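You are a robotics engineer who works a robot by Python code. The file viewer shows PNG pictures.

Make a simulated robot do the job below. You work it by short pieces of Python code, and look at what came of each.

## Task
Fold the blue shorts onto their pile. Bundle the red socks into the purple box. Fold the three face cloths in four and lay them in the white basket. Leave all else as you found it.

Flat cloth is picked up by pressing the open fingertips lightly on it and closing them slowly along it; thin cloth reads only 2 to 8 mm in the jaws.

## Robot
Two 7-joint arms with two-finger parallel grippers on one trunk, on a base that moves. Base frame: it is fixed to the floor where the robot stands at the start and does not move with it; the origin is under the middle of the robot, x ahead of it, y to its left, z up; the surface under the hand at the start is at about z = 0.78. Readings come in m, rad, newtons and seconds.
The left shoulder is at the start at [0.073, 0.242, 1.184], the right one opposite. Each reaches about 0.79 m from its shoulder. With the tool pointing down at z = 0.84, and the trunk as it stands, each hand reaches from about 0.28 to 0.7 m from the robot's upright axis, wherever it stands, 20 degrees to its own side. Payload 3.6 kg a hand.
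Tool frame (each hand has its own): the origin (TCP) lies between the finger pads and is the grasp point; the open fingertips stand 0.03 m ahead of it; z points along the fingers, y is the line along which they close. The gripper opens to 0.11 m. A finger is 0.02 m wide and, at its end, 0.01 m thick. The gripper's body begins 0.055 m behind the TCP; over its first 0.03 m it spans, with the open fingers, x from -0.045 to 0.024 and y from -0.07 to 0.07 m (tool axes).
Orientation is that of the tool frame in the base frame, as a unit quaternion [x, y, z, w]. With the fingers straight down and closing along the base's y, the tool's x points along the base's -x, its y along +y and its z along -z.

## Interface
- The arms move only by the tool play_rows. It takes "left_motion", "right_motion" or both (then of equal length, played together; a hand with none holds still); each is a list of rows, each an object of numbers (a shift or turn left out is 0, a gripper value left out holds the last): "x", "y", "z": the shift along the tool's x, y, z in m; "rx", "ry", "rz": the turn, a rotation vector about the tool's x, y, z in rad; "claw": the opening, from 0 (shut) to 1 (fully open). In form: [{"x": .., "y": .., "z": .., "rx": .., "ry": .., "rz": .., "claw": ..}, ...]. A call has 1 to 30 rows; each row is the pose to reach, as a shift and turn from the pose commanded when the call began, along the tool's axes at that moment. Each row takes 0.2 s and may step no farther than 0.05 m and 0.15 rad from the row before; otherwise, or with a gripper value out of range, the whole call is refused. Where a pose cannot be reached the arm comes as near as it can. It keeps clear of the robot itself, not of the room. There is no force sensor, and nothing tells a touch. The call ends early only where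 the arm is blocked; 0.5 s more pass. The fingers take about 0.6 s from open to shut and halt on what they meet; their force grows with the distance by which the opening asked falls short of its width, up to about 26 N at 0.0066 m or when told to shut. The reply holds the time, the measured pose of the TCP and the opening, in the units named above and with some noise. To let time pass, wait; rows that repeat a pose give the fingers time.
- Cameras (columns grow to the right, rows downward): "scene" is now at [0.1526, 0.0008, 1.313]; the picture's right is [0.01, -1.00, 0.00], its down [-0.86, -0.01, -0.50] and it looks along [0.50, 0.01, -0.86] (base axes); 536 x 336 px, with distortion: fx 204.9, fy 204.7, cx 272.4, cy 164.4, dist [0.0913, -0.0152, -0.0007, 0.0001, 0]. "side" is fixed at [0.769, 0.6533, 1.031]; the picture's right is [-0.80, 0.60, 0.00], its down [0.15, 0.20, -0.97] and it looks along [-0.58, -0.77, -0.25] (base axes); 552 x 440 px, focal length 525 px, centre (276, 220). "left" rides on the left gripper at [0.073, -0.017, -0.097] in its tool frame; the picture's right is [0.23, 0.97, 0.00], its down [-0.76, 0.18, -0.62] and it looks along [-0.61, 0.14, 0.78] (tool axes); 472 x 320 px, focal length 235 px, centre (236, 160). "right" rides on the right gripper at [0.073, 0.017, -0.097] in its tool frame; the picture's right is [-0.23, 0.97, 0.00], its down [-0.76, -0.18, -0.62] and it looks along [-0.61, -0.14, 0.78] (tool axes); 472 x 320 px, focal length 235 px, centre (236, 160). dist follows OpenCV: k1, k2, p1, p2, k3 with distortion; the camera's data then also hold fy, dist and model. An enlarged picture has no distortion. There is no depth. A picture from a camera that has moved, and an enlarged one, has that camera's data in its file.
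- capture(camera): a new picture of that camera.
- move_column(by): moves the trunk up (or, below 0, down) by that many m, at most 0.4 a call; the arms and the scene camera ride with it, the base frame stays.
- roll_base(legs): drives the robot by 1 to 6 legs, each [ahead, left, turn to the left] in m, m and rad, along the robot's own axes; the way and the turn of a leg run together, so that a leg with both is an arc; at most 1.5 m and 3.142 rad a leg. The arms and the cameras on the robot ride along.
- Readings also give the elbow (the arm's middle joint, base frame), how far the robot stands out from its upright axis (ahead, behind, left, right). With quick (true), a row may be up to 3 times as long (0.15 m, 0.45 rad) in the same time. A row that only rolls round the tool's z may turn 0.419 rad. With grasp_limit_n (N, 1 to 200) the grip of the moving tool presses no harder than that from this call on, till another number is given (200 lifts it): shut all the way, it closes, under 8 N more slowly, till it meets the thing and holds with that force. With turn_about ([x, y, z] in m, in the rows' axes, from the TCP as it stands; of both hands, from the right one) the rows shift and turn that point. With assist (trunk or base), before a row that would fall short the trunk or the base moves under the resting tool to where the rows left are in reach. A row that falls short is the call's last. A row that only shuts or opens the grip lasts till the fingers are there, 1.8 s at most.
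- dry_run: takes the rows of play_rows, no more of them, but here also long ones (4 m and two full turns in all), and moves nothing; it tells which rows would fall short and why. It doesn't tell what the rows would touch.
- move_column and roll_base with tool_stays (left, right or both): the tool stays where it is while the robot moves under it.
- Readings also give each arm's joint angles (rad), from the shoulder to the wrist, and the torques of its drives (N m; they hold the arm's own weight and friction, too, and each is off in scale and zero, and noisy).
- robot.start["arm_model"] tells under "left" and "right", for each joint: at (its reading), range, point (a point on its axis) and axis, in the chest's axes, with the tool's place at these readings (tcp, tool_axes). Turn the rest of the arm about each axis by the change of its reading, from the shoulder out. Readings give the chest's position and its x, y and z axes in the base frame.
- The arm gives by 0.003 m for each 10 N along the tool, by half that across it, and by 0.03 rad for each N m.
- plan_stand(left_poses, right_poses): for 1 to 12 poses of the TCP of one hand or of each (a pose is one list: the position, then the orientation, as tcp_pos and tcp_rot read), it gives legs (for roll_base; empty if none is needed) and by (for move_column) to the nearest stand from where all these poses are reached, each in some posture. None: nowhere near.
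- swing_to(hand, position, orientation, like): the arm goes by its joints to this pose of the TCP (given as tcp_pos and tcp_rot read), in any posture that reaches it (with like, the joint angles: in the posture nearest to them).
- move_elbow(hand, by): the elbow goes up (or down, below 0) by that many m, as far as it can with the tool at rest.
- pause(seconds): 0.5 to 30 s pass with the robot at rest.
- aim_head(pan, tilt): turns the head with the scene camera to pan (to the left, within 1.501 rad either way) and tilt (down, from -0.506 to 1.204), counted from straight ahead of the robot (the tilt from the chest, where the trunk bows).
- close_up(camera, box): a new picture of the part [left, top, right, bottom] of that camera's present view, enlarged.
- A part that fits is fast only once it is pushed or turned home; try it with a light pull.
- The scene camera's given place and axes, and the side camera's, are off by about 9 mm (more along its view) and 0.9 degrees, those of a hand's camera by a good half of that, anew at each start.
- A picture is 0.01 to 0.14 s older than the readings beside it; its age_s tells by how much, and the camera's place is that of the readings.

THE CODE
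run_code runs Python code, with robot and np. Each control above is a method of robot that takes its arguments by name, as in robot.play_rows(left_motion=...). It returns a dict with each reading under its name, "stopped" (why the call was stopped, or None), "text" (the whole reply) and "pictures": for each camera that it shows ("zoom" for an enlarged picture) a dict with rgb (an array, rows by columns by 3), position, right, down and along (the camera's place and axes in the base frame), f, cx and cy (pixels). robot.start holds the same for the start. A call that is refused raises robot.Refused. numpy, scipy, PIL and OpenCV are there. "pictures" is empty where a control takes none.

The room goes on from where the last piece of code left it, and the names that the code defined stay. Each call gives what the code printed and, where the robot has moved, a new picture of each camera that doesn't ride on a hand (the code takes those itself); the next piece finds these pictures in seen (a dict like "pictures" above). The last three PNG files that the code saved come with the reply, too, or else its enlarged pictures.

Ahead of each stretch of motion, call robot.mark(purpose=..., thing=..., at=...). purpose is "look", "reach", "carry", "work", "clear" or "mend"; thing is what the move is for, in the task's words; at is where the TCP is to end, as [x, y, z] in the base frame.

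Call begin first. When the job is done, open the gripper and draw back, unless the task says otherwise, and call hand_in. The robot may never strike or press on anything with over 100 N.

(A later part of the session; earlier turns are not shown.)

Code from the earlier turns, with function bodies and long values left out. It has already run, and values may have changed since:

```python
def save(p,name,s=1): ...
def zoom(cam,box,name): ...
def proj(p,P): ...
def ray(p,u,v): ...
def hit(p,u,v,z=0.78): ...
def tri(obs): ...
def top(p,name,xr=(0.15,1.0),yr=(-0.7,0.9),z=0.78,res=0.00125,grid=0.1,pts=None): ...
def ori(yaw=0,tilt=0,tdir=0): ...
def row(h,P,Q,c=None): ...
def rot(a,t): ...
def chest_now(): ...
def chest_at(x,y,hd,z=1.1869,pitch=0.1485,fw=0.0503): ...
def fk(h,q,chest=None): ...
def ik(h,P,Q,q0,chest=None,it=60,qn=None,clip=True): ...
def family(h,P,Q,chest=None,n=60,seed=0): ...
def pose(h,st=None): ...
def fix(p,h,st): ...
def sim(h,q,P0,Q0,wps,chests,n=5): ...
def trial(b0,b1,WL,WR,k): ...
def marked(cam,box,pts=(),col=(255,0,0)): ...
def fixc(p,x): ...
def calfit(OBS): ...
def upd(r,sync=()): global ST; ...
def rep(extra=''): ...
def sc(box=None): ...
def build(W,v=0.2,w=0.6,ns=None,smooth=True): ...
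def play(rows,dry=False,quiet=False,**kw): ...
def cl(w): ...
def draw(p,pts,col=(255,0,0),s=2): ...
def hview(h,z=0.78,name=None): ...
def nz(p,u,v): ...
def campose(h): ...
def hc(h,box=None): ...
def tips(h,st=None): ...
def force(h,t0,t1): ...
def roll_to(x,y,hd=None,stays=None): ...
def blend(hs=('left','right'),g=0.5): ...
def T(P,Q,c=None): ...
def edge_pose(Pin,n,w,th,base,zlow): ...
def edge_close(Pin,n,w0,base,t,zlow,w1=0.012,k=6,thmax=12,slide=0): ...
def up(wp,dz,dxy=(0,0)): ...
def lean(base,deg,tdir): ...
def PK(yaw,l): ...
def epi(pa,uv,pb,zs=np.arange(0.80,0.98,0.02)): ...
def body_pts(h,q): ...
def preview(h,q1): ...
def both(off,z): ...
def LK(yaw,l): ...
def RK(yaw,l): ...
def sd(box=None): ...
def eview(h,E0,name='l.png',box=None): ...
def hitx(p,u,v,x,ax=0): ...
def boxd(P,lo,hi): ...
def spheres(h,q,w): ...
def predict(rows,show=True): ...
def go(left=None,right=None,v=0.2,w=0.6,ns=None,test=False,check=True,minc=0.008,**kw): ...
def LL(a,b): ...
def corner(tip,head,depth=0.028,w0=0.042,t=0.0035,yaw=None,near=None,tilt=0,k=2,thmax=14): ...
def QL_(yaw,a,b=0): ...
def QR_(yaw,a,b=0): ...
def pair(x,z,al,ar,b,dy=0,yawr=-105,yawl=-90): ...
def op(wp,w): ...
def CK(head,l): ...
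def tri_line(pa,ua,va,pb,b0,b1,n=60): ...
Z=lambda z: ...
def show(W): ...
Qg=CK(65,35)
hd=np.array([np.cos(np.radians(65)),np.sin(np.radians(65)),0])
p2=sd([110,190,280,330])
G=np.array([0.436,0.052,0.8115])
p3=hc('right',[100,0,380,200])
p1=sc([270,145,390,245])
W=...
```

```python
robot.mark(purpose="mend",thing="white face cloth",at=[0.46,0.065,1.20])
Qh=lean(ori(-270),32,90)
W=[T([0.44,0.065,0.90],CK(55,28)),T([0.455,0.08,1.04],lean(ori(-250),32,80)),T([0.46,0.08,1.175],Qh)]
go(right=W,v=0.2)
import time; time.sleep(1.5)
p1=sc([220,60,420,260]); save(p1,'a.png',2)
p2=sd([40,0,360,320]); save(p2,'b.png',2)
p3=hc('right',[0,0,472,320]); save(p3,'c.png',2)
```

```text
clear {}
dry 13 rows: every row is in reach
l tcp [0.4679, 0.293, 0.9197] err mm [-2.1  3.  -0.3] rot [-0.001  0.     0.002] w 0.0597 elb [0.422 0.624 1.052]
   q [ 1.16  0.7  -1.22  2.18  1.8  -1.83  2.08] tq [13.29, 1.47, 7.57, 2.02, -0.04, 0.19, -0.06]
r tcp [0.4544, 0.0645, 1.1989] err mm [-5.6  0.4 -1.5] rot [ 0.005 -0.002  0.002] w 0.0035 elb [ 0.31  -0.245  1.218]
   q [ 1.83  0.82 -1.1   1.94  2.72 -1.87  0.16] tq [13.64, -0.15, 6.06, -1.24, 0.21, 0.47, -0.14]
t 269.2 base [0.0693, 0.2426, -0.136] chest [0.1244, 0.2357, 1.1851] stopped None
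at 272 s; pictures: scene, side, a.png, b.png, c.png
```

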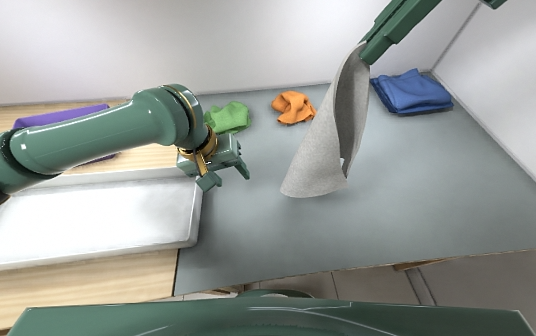

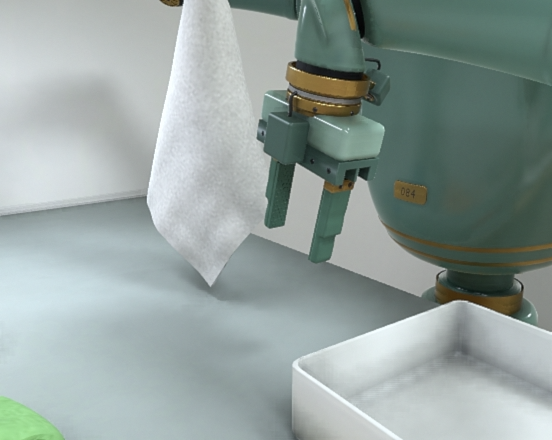

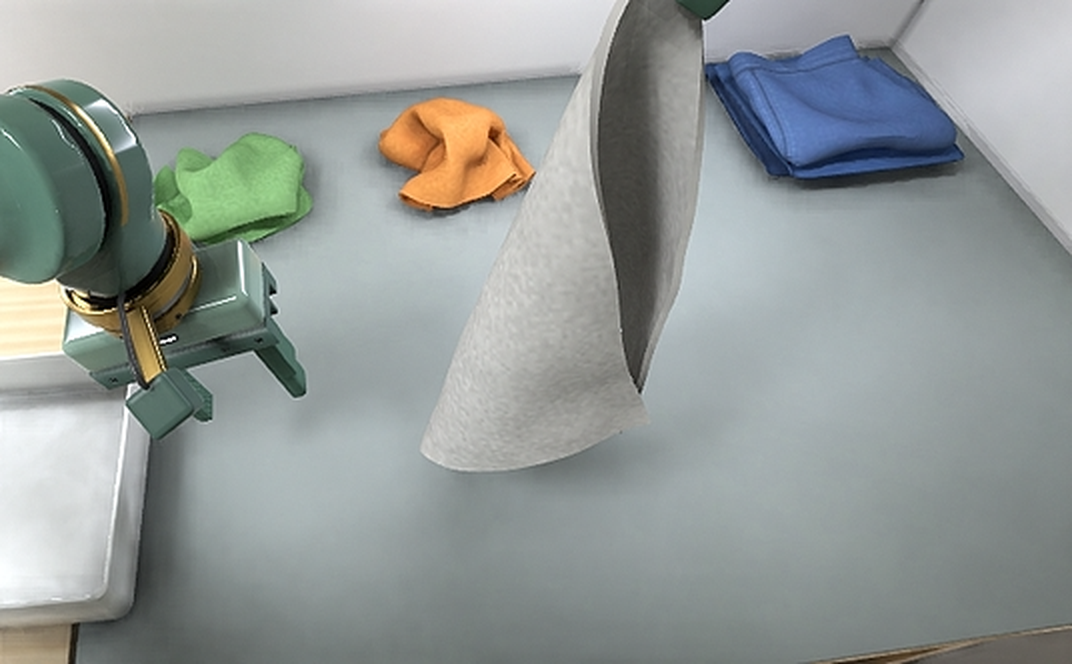

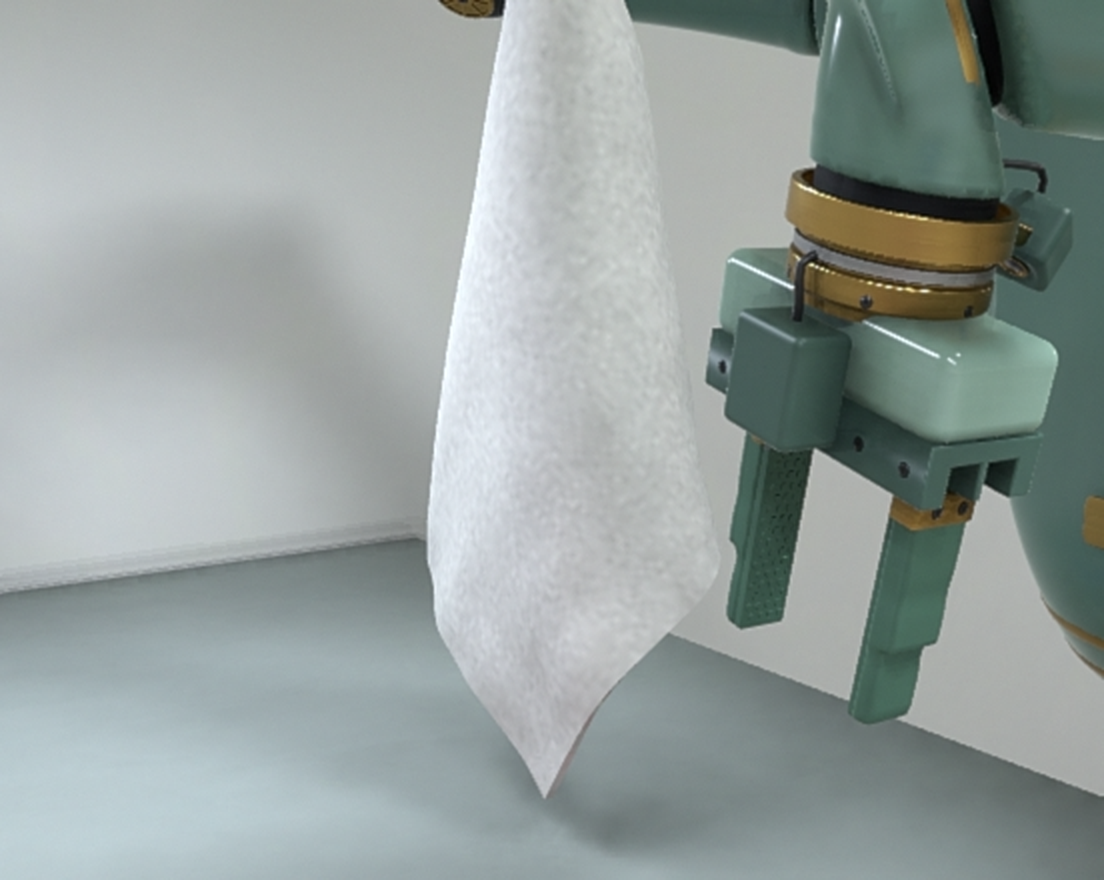

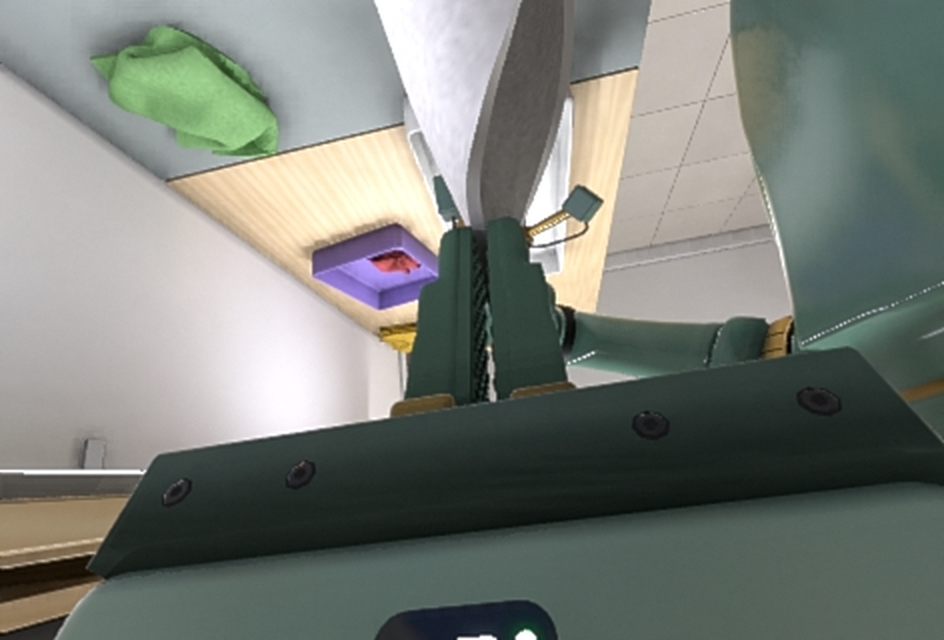

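```python
WR=[T([0.46,0.08,1.172],lean(ori(-190),28,90)),T([0.46,0.08,1.17],lean(ori(-110),24,90))]
WL=[T([0.47,0.27,0.90],lean(ori(-45),35,-90)),T([0.47,0.25,0.93],lean(ori(-90),62,-90),cl(0.04))]
go(left=WL,right=WR,v=0.2,w=0.7,test=True)
print(robot.start['arm_model']['left'].keys() if isinstance(robot.start['arm_model']['left'],dict) else robot.start['arm_model']['left'])
```

```text
pred l [ 0.533  0.853 -0.689  2.176  1.806 -1.017 -0.417] elb [0.308 0.68  0.988] err 0.000 marg 0.27
pred r [ 1.602  0.572 -0.746  1.9    2.862 -2.482 -2.095] elb [ 0.361 -0.194  1.171] err 0.002 marg 0.00
clear {'shelf': (0.023, 'r', 'cam', 12)}
dry 20 rows: every row is in reach
dict_keys(['at', 'range', 'point', 'axis', 'slides', 'tcp', 'tool_axes'])
at 275 s; pictures: scene, side
```

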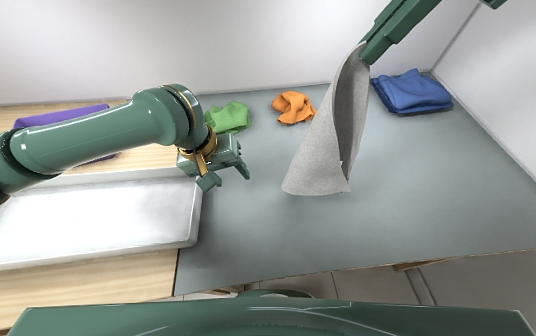

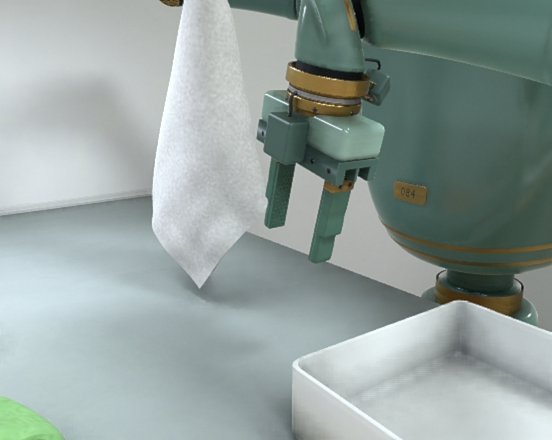

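```python
for Hx,Hz,l,yw in ((0.45,1.14,30,-115),(0.45,1.14,38,-115),(0.46,1.13,30,-120),(0.44,1.14,30,-120)):
    WR=[T([Hx,0.08,Hz+0.02],lean(ori(-190),30,90)),T([Hx,0.08,Hz],lean(ori(yw),l,90))]
    print(Hx,Hz,l,yw); go(right=WR,v=0.2,w=0.7,test=True)
```

```text
0.45 1.14 30 -115
pred r [ 1.347  0.525 -0.522  2.012  2.862 -2.591 -1.904] elb [ 0.356 -0.185  1.105] err 0.000 marg 0.00
clear {'shelf': (0.035, 'r', 'cam', 12)}
dry 20 rows: every row is in reach
0.45 1.14 38 -115
pred r [ 1.218  0.487 -0.369  2.029  2.841 -2.578 -1.943] elb [ 0.349 -0.177  1.071] err 0.000 marg 0.02
clear {'shelf': (0.037, 'r', 'cam', 12)}
dry 20 rows: every row is in reach
0.46 1.13 30 -120
pred r [ 1.319  0.511 -0.521  1.989  2.833 -2.606 -1.844] elb [ 0.356 -0.181  1.096] err 0.000 marg 0.03
clear {'shelf': (0.025, 'r', 'cam', 12)}
dry 19 rows: every row is in reach
0.44 1.14 30 -120
pred r [ 1.346  0.543 -0.521  2.05   2.862 -2.56  -1.813] elb [ 0.353 -0.19   1.105] err 0.000 marg 0.00
clear {'shelf': (0.045, 'r', 'cam', 12)}
dry 19 rows: every row is in reach
at 277 s; pictures: scene, side
```

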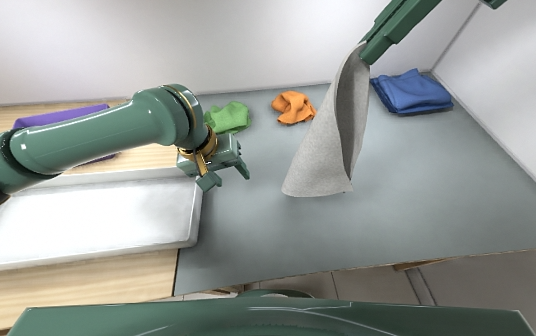

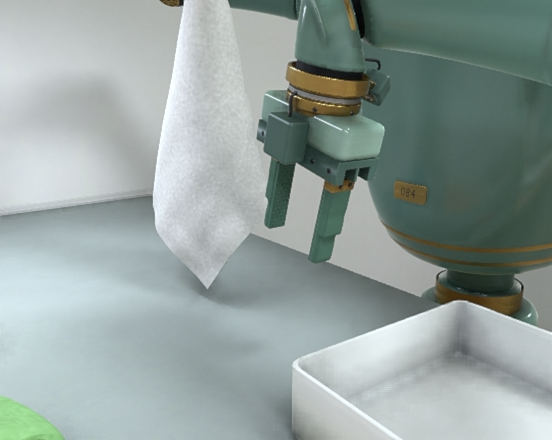

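```python
robot.mark(purpose="mend",thing="white face cloth",at=[0.47,0.28,0.945])
WR=[T([0.455,0.08,1.172],lean(ori(-190),32,62)),T([0.455,0.08,1.168],lean(ori(-135),32,65)),T([0.455,0.08,1.138],lean(ori(-115),32,70))]
WL=[T([0.47,0.28,0.90],lean(ori(-45),35,-90)),T([0.47,0.26,0.92],lean(ori(-75),53,-90)),T([0.47,0.25,0.925],lean(ori(-90),62,-90),cl(0.04))]
go(left=WL,right=WR,v=0.2,w=0.7)
time.sleep(2)
p1=sc([220,60,420,260]); save(p1,'a.png',2)
p2=sd([40,0,360,320]); save(p2,'b.png',2)
p3=hc('left',[0,0,472,320]); save(p3,'c.png',2)
```

```text
clear {}
dry 21 rows: every row is in reach
l tcp [0.4712, 0.2774, 0.9379] err mm [ 1.2  0.9 -1.2] rot [ 0.004 -0.    -0.   ] w 0.0395 elb [0.304 0.674 0.982]
   q [ 0.5   0.84 -0.66  2.17  1.8  -1.04 -0.43] tq [9.98, 4.38, 6.4, 3.69, 0.25, 0.71, -0.11]
r tcp [0.4486, 0.0651, 1.1636] err mm [-1.   0.   0.2] rot [ 0.001 -0.004 -0.002] w 0.0035 elb [ 0.338 -0.211  1.113]
   q [ 1.35  0.63 -0.56  2.16  2.55 -2.3  -2.14] tq [13.6, 0.8, 4.65, -0.67, 0.07, 0.17, -0.18]
t 281.2 base [0.0693, 0.2426, -0.136] chest [0.1242, 0.2358, 1.1857] stopped None
at 284 s; pictures: scene, side, a.png, b.png, c.png
```

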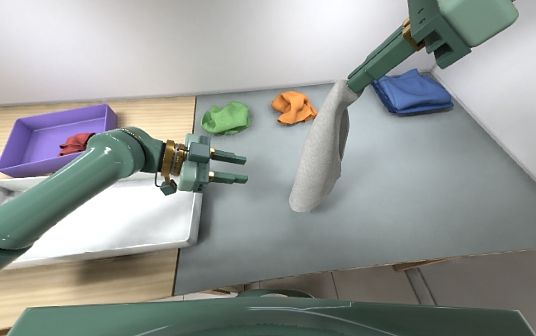

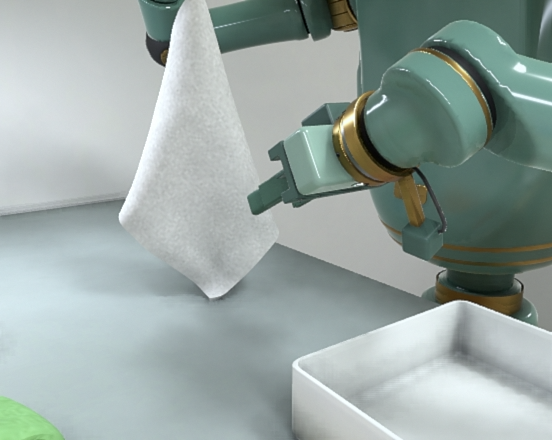

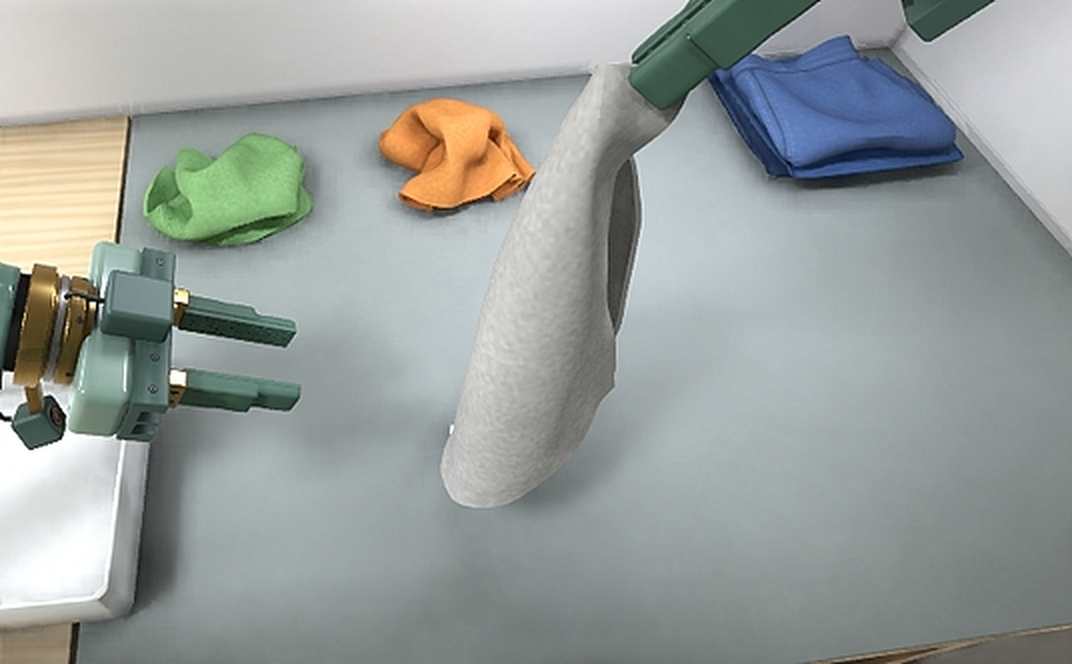

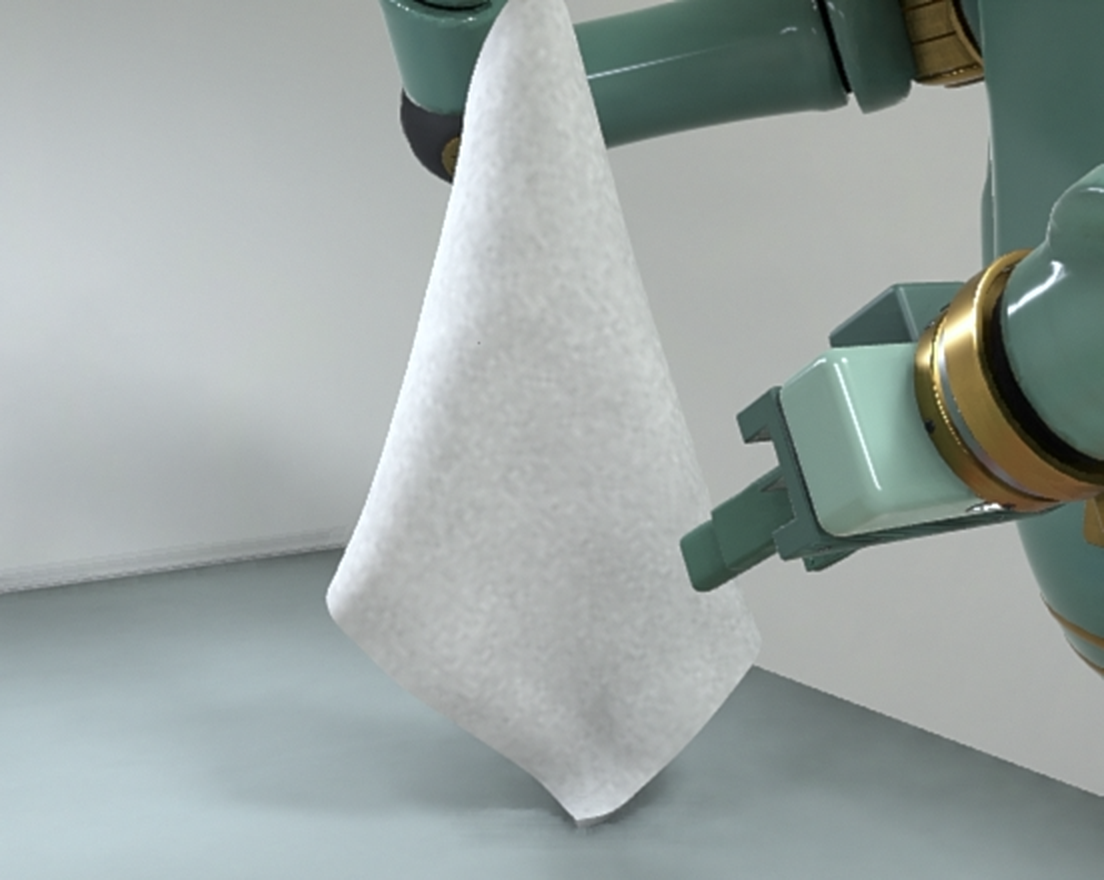

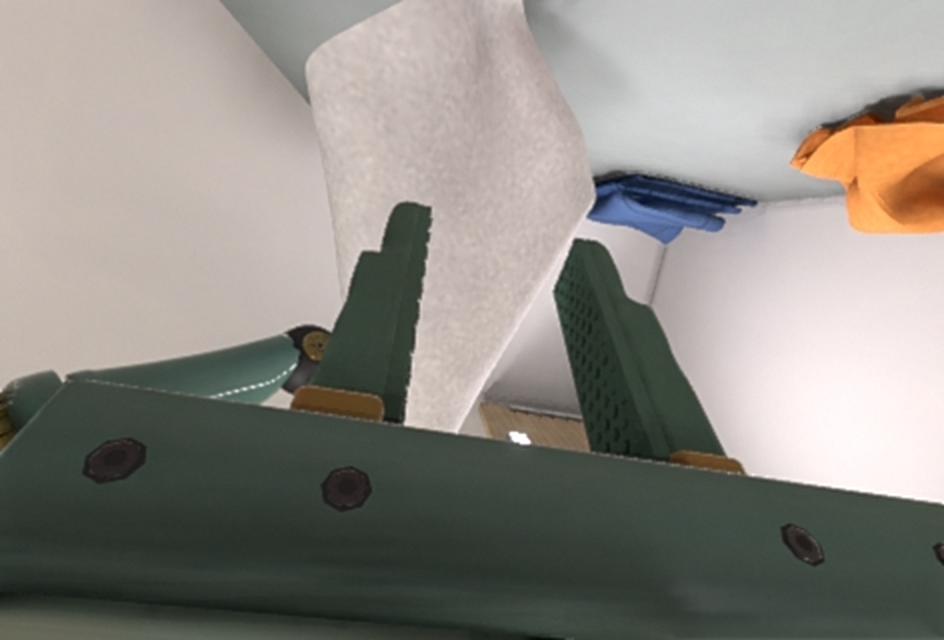

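```python
print(robot.start['arm_model']['right']['range'])
for (Hx,Hy,Hz,l,hdg,yw) in ((0.46,0.05,1.14,0,0,-115),(0.46,0.0,1.14,15,0,-115),(0.48,0.0,1.14,25,-20,-130),(0.48,-0.03,1.14,25,-30,-180),(0.48,0.0,1.14,25,-30,-270),(0.48,0.0,1.14,25,-45,-320)):
    WR=[T([Hx,Hy,Hz],lean(ori((yw-115)/2),l,hdg)),T([Hx,Hy,Hz],lean(ori(yw),l,hdg))]
    print('---',Hx,Hy,Hz,l,hdg,yw)
    try: go(right=WR,v=0.2,w=0.7,test=True)
    except Exception as ex: print('EX',ex)
```

```text
[[-1.15192, 2.96706], [-0.40143, 2.56563], [-2.56563, 2.56563], [0.03491, 2.51327], [-2.86234, 2.86234], [-2.86234, 2.86234], [-3.00197, 3.00197]]
--- 0.46 0.05 1.14 0 0 -115
pred r [ 1.962  0.611 -1.275  1.905  2.862 -2.45  -2.082] elb [ 0.349 -0.196  1.256] err 0.004 marg 0.00
clear {}
dry 5 rows: every row is in reach
--- 0.46 0.0 1.14 15 0 -115
pred r [ 1.772  0.779 -1.002  2.147  2.743 -2.589 -1.998] elb [ 0.319 -0.238  1.211] err 0.000 marg 0.12
clear {}
dry 5 rows: every row is in reach
--- 0.48 0.0 1.14 25 -20 -130
pred r [ 1.87   0.742 -1.151  2.2    2.565 -2.575 -1.72 ] elb [ 0.326 -0.228  1.232] err 0.000 marg 0.25
clear {}
dry 6 rows: every row is in reach
--- 0.48 -0.03 1.14 25 -30 -180
pred r [ 2.031  0.824 -1.348  2.182  2.493 -2.42  -1.04 ] elb [ 0.3   -0.244  1.26 ] err 0.000 marg 0.28
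clear {}
dry 12 rows: every row is in reach
--- 0.48 0.0 1.14 25 -30 -270
pred r [ 2.303  0.74  -1.653  2.169  2.381 -2.081  0.387] elb [ 0.293 -0.222  1.319] err 0.000 marg 0.26
clear {}
dry 21 rows: every row is in reach
--- 0.48 0.0 1.14 25 -45 -320
pred r [ 2.525  0.619 -1.926  2.102  2.421 -1.919  1.129] elb [ 0.282 -0.19   1.371] err 0.000 marg 0.25
clear {}
dry 26 rows: right hand would fall short: row 24, 25, 26 (row 24: joint 5, 7 at its end (1 is at the shoulder); short by 0.001 m and 2.339 rad; another posture of the arm reaches the last pose; with assist the robot looks for a place from which the rows are in reach)
at 285 s; pictures: scene, side
```

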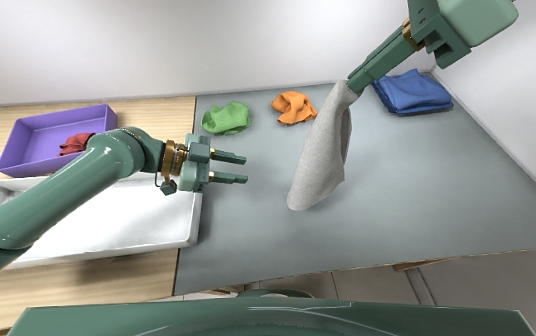

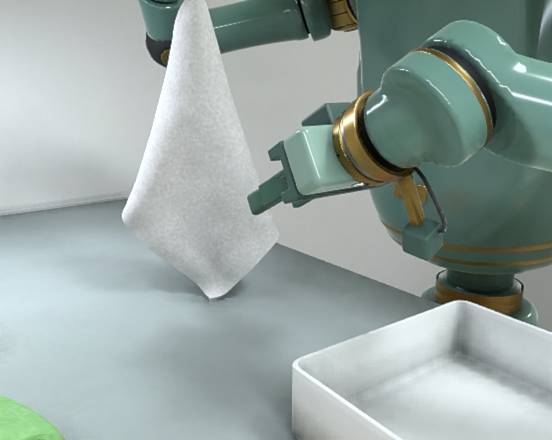

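```python
for (Hy,l,hdg,yw) in ((-0.02,14,-80,-112),(-0.04,16,-70,-108),(-0.04,18,-90,-108)):
    WR=[T([0.462,0.04,1.155],lean(ori(-113),8,50)),T([0.465,0.0,1.16],lean(ori(-112),7,-70)),T([0.47,Hy,1.155],lean(ori(yw),l,hdg)),T([0.47,Hy,1.138],lean(ori(yw),l,hdg))]
    print('---',Hy,l,hdg,yw)
    go(right=WR,v=0.1,w=0.5,test=True)
```

```text
--- -0.02 14 -80 -112
pred r [ 2.189  0.692 -1.584  1.928  2.812 -2.453 -2.286] elb [ 0.316 -0.213  1.3  ] err 0.005 marg 0.00
clear {}
dry 11 rows: every row is in reach
--- -0.04 16 -70 -108
pred r [ 2.146  0.754 -1.524  1.982  2.793 -2.529 -2.31 ] elb [ 0.307 -0.227  1.287] err 0.005 marg 0.00
clear {}
dry 11 rows: every row is in reach
--- -0.04 18 -90 -108
pred r [ 2.294  0.683 -1.742  1.901  2.816 -2.422 -2.446] elb [ 0.306 -0.209  1.32 ] err 0.005 marg 0.00
clear {}
dry 12 rows: every row is in reach
at 285 s; pictures: scene, side
```

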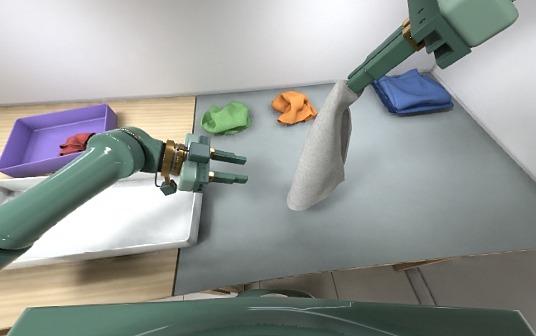

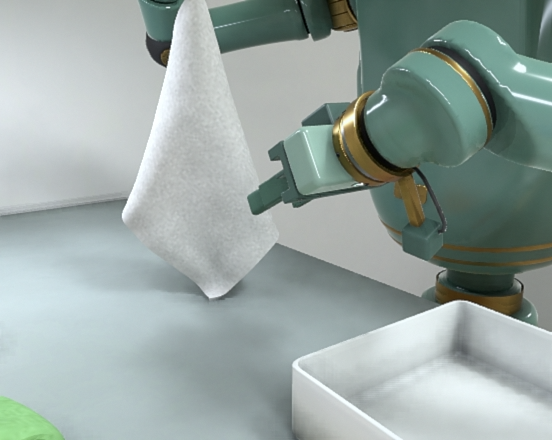

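```python
robot.mark(purpose="mend",thing="white face cloth",at=[0.47,-0.02,1.168])
Qh=lean(ori(-110),16,-75)
WR=[T([0.46,0.04,1.155],lean(ori(-113),8,50)),T([0.463,0.0,1.16],lean(ori(-112),7,-70)),T([0.468,-0.025,1.158],Qh),T([0.468,-0.025,1.138],Qh)]
go(right=WR,v=0.1,w=0.45)
time.sleep(2)
p1=sc([240,40,440,240]); save(p1,'a.png',2)
p2=sd([0,0,320,320]); save(p2,'b.png',2)
p3=hc('left',[0,0,472,320]); save(p3,'c.png',2)
```

```text
clear {}
dry 11 rows: every row is in reach
l tcp [0.4707, 0.2776, 0.9378] err mm [ 0.7  1.1 -1.3] rot [ 0.002 -0.007  0.002] w 0.0395 elb [0.3   0.678 0.981]
   q [ 0.49  0.84 -0.65  2.17  1.8  -1.04 -0.43] tq [10.66, 4.5, 6.62, 4.34, 0.3, 0.7, -0.2]
r tcp [0.4639, -0.0166, 1.1665] err mm [-2.   0.4 -0.3] rot [ 0.006 -0.002  0.002] w 0.0035 elb [ 0.306 -0.214  1.313]
   q [ 2.28  0.7  -1.68  1.98  2.74 -2.33 -2.4 ] tq [13.2, -0.88, 6.08, -2.27, -0.2, -0.2, -0.14]
t 287.8 base [0.0693, 0.2426, -0.136] chest [0.1243, 0.2357, 1.1858] stopped None
at 291 s; pictures: scene, side, a.png, b.png, c.png
```

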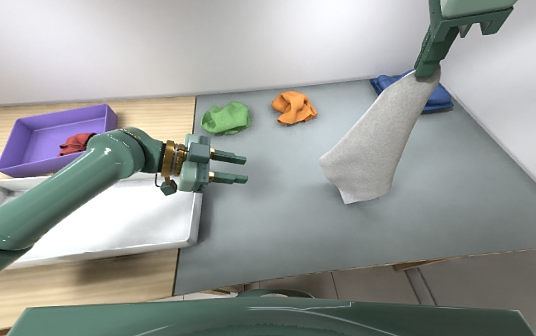

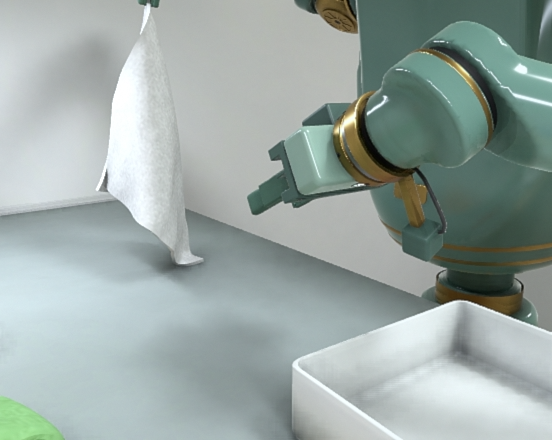

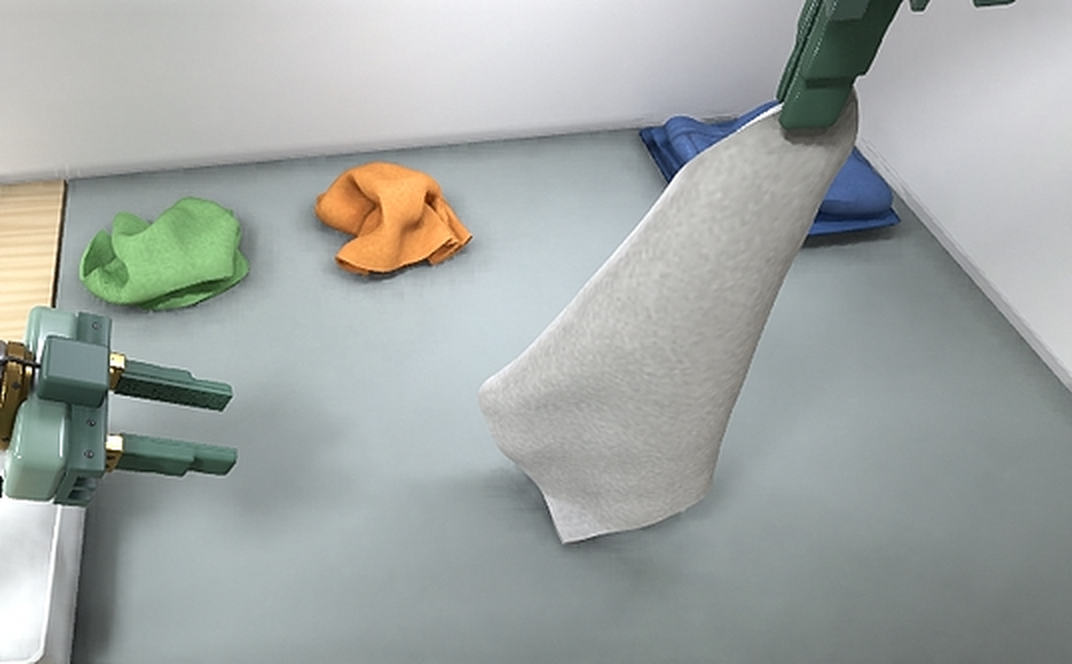

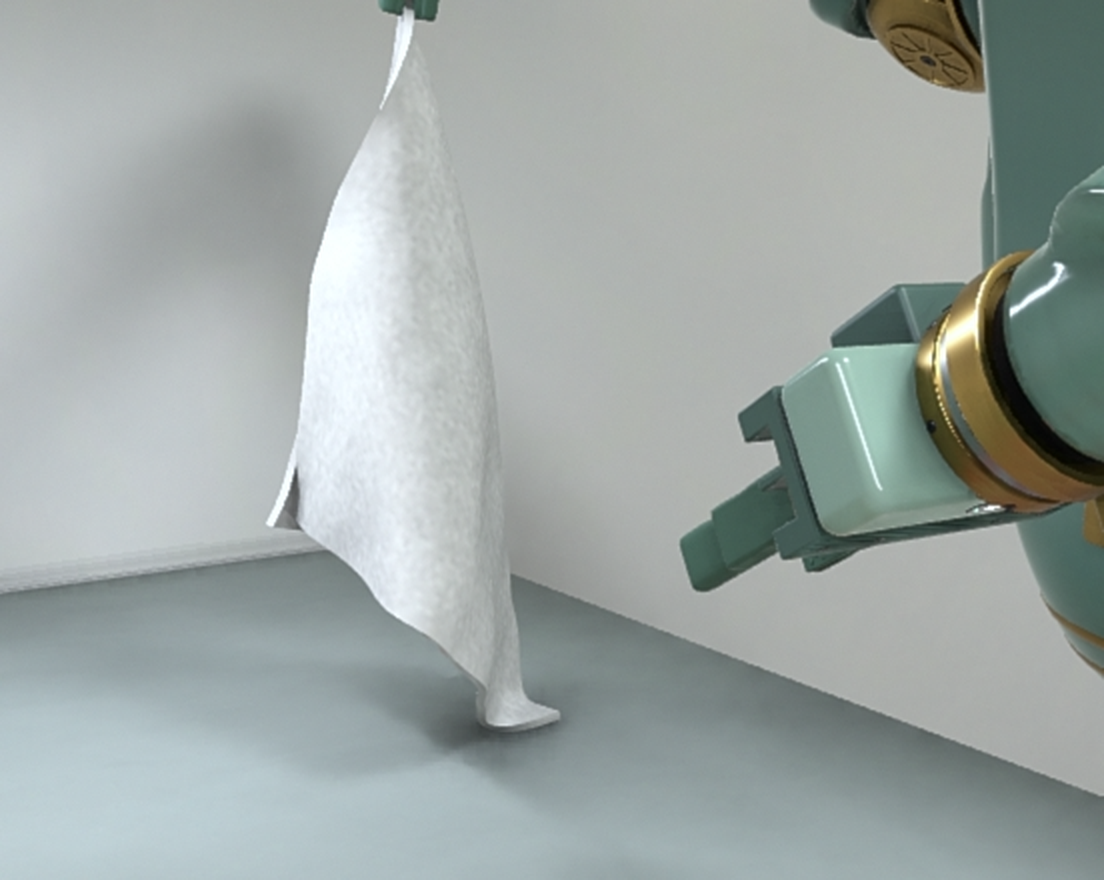

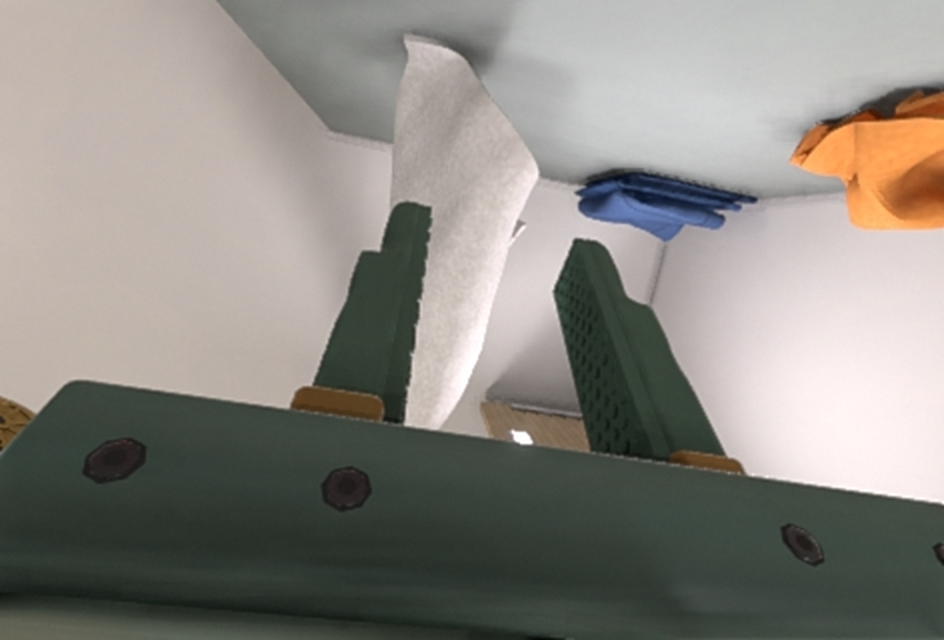

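```python
print('c1',tri([(p2,270/2,526/2),(p3,525/2,225/2)]))
print('tip',tri([(p2,558/2,712/2),(p1,565/2,543/2)]))
print('+y ext',tri([(p3,538/2,172/2),(p1,480/2,395/2)]))
for (Hy,l,hdg,yw) in ((0.0,18,-70,-80),(0.0,14,-60,-75),(0.02,14,-50,-72)):
    Qh=lean(ori(yw),l,hdg)
    WR=[T([0.468,-0.02,1.162],lean(ori(-105),16,-75)),T([0.468,Hy,1.162],Qh),T([0.468,Hy,1.142],Qh)]
    print('---',Hy,l,hdg,yw)
    go(right=WR,v=0.1,w=0.5,test=True)
```

```text
c1 (array([ 0.54 , -0.045,  0.898]), [0.003580668481449528, 0.003580668481449398])
tip (array([ 0.41 , -0.002,  0.785]), [0.00045502498599937053, 0.0004550249859994237])
+y ext (array([0.514, 0.059, 0.868]), [0.004804028861458354, 0.004804028861458457])
--- 0.0 18 -70 -80
pred r [ 2.197  0.627 -1.565  1.971  2.798 -2.478 -2.731] elb [ 0.326 -0.197  1.307] err 0.000 marg 0.01
clear {}
dry 8 rows: every row is in reach
--- 0.0 14 -60 -75
pred r [ 2.132  0.678 -1.473  1.988  2.775 -2.462 -2.837] elb [ 0.323 -0.21   1.29 ] err 0.000 marg 0.03
clear {}
dry 9 rows: every row is in reach
--- 0.02 14 -50 -72
pred r [ 2.107  0.642 -1.43   2.006  2.74  -2.436 -2.85 ] elb [ 0.332 -0.202  1.288] err 0.000 marg 0.04
clear {}
dry 9 rows: every row is in reach
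at 291 s; pictures: scene, side
```

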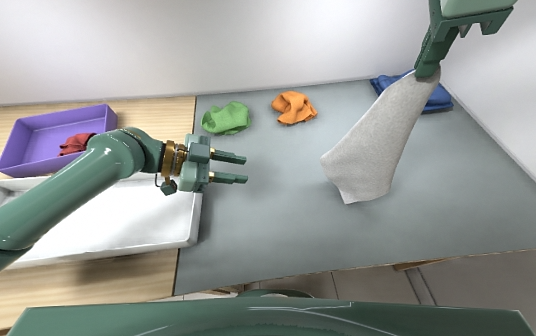

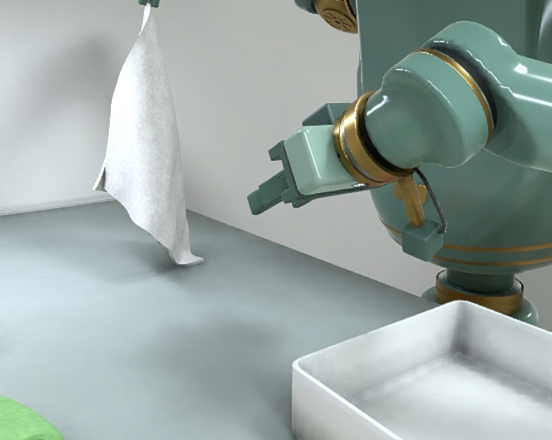

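```python
Qh=lean(ori(-72),14,-58)
WR=[T([0.468,-0.02,1.163],lean(ori(-103),16,-75)),T([0.468,0.02,1.163],Qh),T([0.468,0.02,1.143],Qh)]
WL=[T([0.49,0.24,0.925],lean(ori(-92),63,-92)),T([0.545,0.19,0.92],lean(ori(-97),68,-97),cl(0.036)),T([0.548,0.175,0.915],lean(ori(-97),68,-97))]
go(left=WL,right=WR,v=0.08,w=0.4)
time.sleep(2.5)
p1=sc([240,40,440,240]); save(p1,'a.png',2)
p2=sd([0,0,320,320]); save(p2,'b.png',2)
p3=hc('left',[100,0,380,200]); save(p3,'c.png',2)
```

```text
clear {'basketF': (0.037, 'l', 'cam', 8), 'basketR': (0.036, 'l', 'cam', 7)}
dry 11 rows: every row is in reach
l tcp [0.5522, 0.2038, 0.9267] err mm [0.8 1.2 0.5] rot [ 0.005 -0.001 -0.   ] w 0.0362 elb [0.368 0.577 0.959]
   q [ 0.74  0.49 -0.74  1.66  2.03 -1.21 -0.7 ] tq [14.66, 1.71, 6.55, 5.24, 0.4, 0.66, -0.13]
r tcp [0.4633, 0.027, 1.1736] err mm [-0.9  0.8  1.5] rot [0.002 0.001 0.001] w 0.0035 elb [ 0.335 -0.199  1.296]
   q [ 2.13  0.62 -1.46  1.98  2.78 -2.45 -2.84] tq [14.18, 0.23, 6.26, -2.89, -0.11, -0.22, -0.16]
t 293.9 base [0.0693, 0.2426, -0.136] chest [0.1244, 0.2357, 1.1858] stopped None
at 296 s; pictures: scene, side, a.png, b.png, c.png
```

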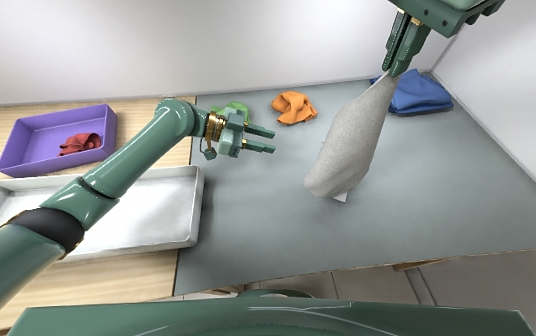

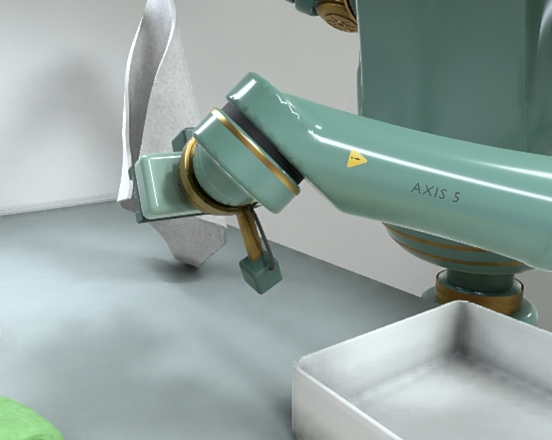

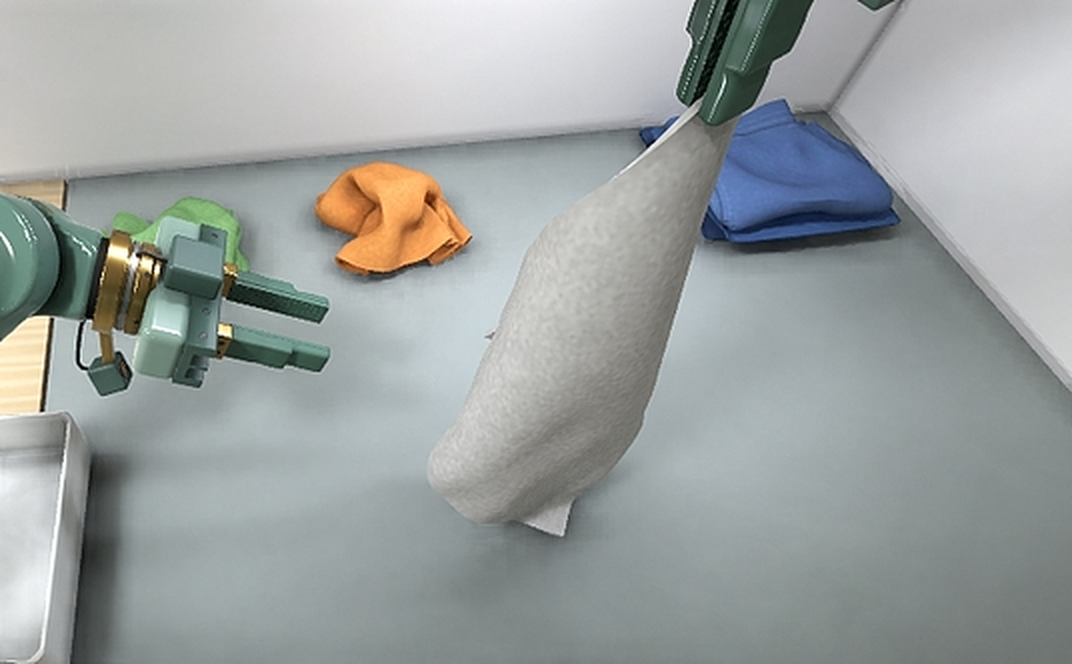

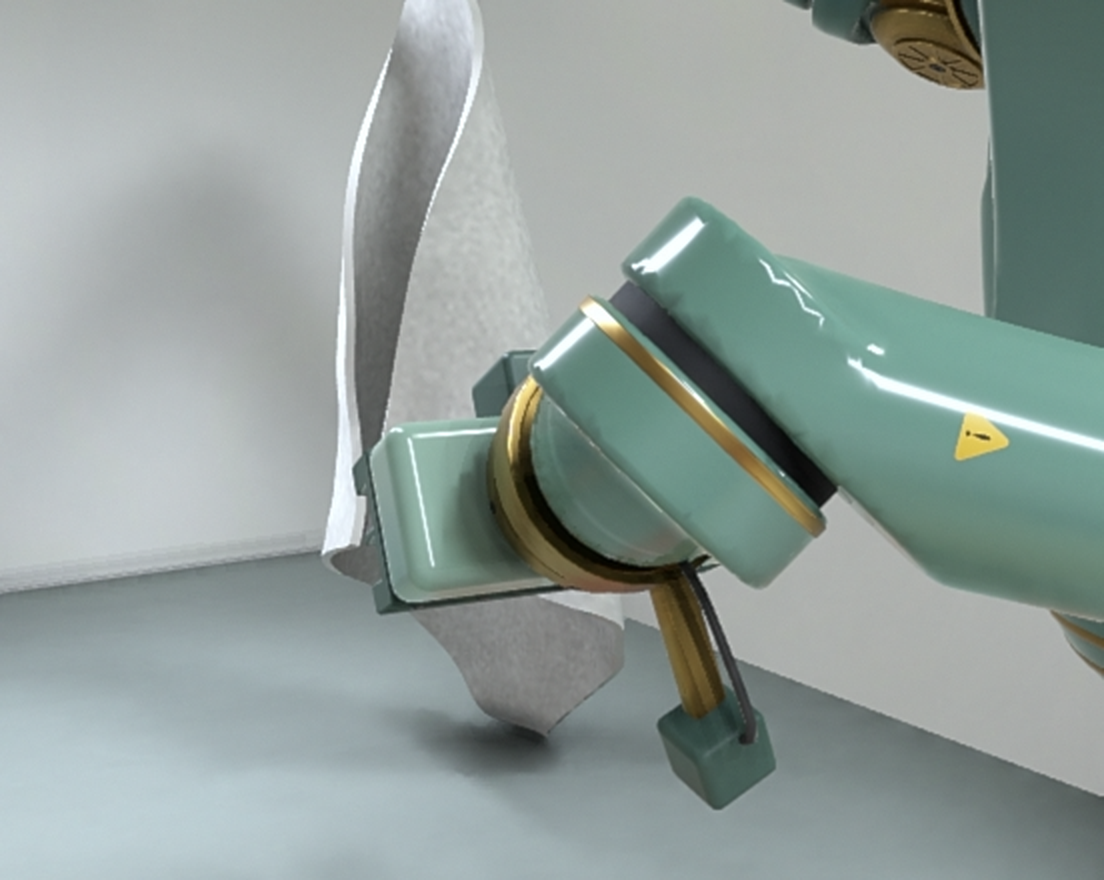

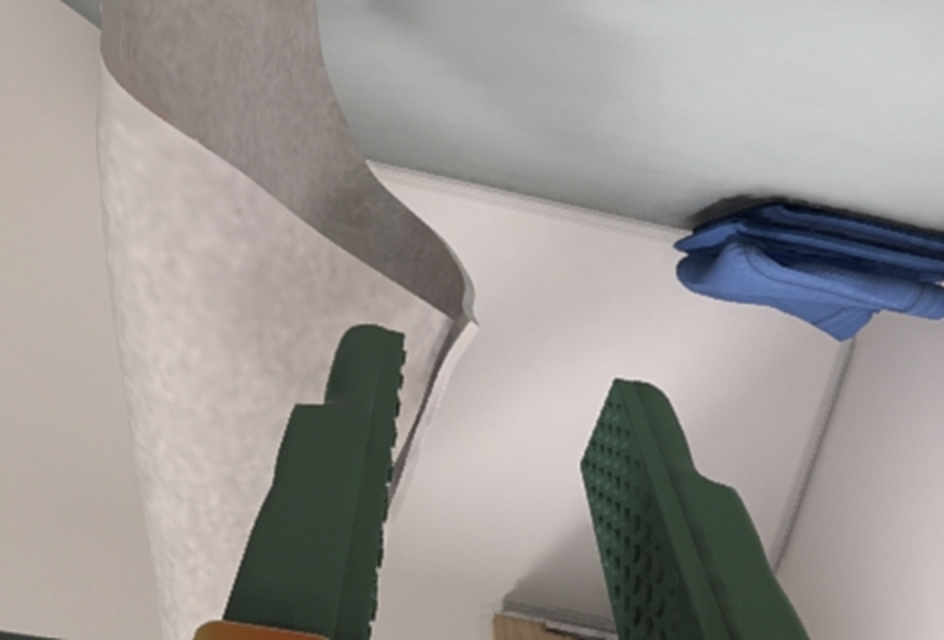

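```python
print('c1',tri([(p2,325/2,552/2),(p3,478/2,325/2),(p1,486/2,336/2)]))
print('c1',tri([(p3,478/2,325/2),(p1,486/2,336/2)]))
print('c3 edge',tri_line(p2,383/2,432/2,p3,(455/2,319/2),(385/2,500/2)))
print('c3',tri_line(p3,455/2,319/2,p2,(383/2,432/2),(365/2,560/2)))
print('c1 edge',tri_line(p2,342/2,432/2,p3,(478/2,325/2),(390/2,520/2)))
q1=hc('left',[200,70,280,130]); save(q1,'c.png',2)
q2=sd([80,160,150,230]); save(q2,'b.png',2)
time.sleep(0.35)
q3=hc('left',[200,70,280,130]); save(q3,'a.png',1)
```

```text
c1 (array([0.544, 0.05 , 0.902]), [0.005973556208350585, 0.0055502339479515965, 0.003409049007486674])
c1 (array([0.539, 0.053, 0.905]), [0.0017894674617647606, 0.0017894674617648253])
c3 edge (array([0.525, 0.064, 0.951]), 4.210453808370844e-05, np.float64(0.7254237288135592))
c3 (array([0.533, 0.059, 0.906]), 0.00010451657435561901, np.float64(0.8203389830508474))
c1 edge (array([0.531, 0.032, 0.948]), 0.0002739959054450412, np.float64(0.535593220338983))
at 296 s; pictures: c.png, b.png, a.png
```

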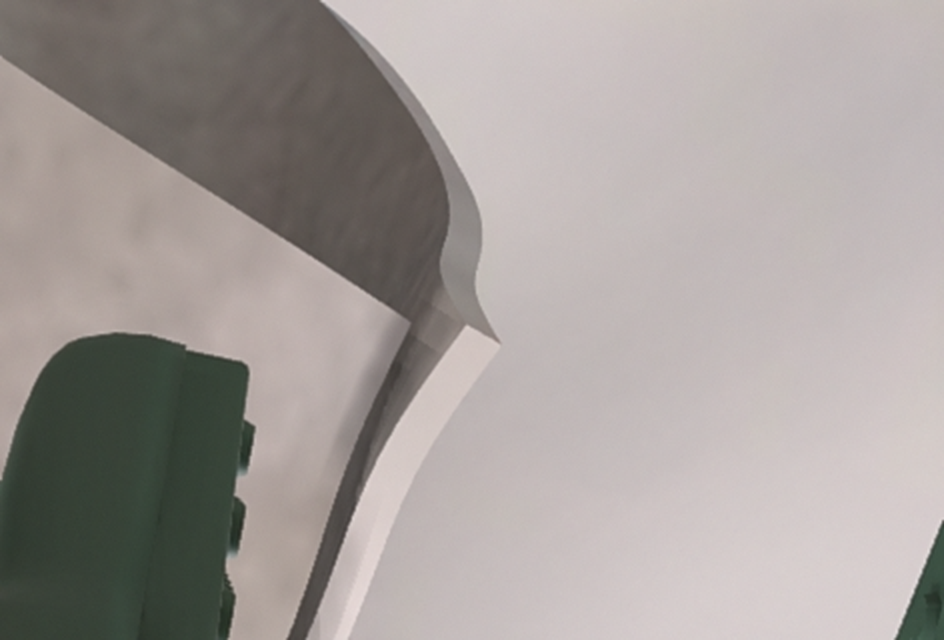

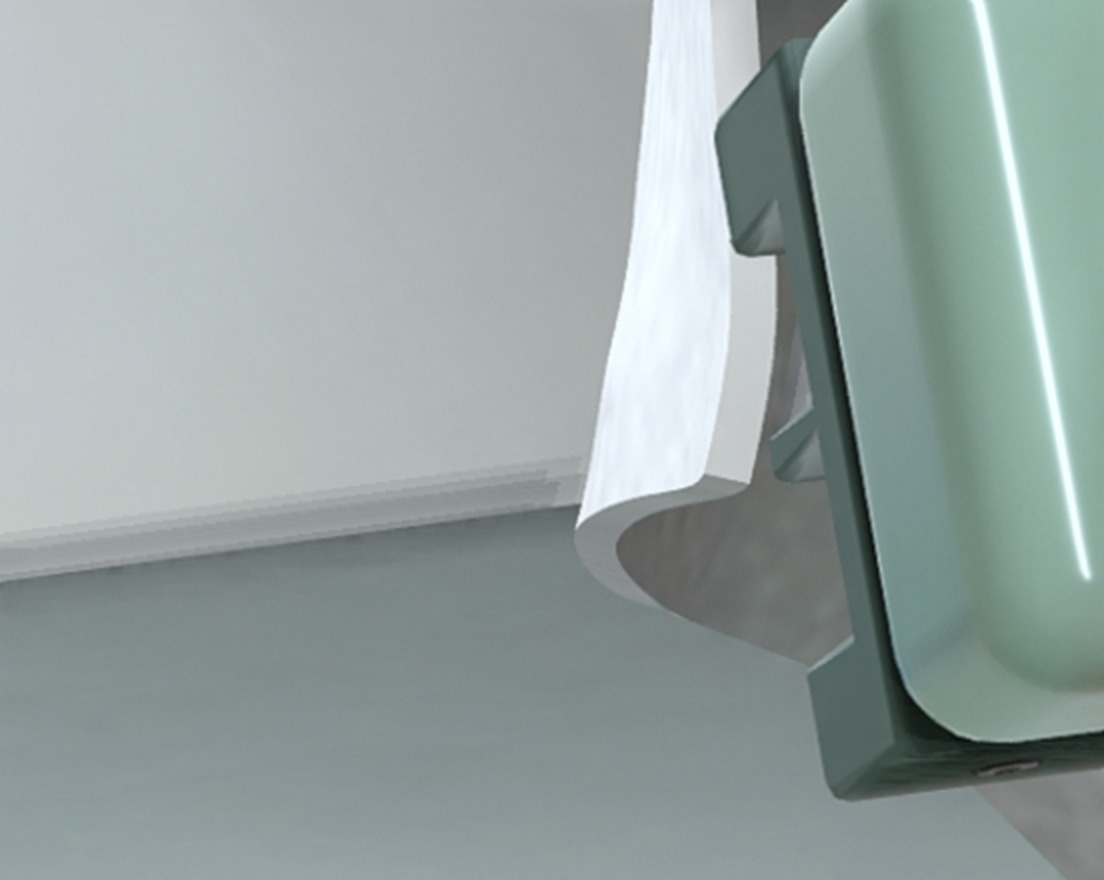

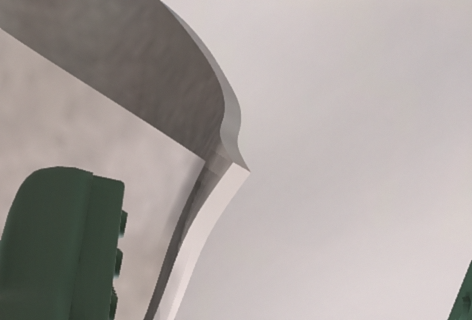

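```python
print('c1 out',tri([(q2,703/2,478/2),(q1,500/2,343/2),(p1,486/2,336/2)]))
print('c1 in',tri([(q2,750/2,484/2),(q1,467/2,325/2)]))
print('c1 lower edge',tri_line(q2,578/2,530/2,q1,(478/2,290/2),(480/2,200/2)))
print('c3 edge',tri_line(q2,797/2,380/2,q1,(410/2,320/2),(290/2,635/2)))
print('c1 edge',tri_line(q2,730/2,300/2,q1,(500/2,343/2),(350/2,635/2)))
print('front ext',tri([(p1,432/2,480/2),(p3,105/2,60/2)]))
print(q1['position'])
```

```text
c1 out (array([0.54 , 0.054, 0.904]), [0.0018911235328440735, 0.0031321110858684425, 0.0017486235270021773])
c1 in (array([0.539, 0.065, 0.904]), [0.0011530225770630673, 0.0011530225770629578])
c1 lower edge (array([0.536, 0.01 , 0.89 ]), 0.0010853226792628236, np.float64(1.2))
c3 edge (array([0.532, 0.058, 0.911]), 9.904231363158464e-05, np.float64(0.15593220338983044))
c1 edge (array([0.538, 0.059, 0.92 ]), 5.0259307566685575e-05, np.float64(0.4406779661016948))
front ext (array([0.441, 0.112, 0.863]), [0.0015964990727761446, 0.0015964990727762144])
[0.542 0.313 0.898]
at 296 s; pictures: none, as the robot has not moved
```

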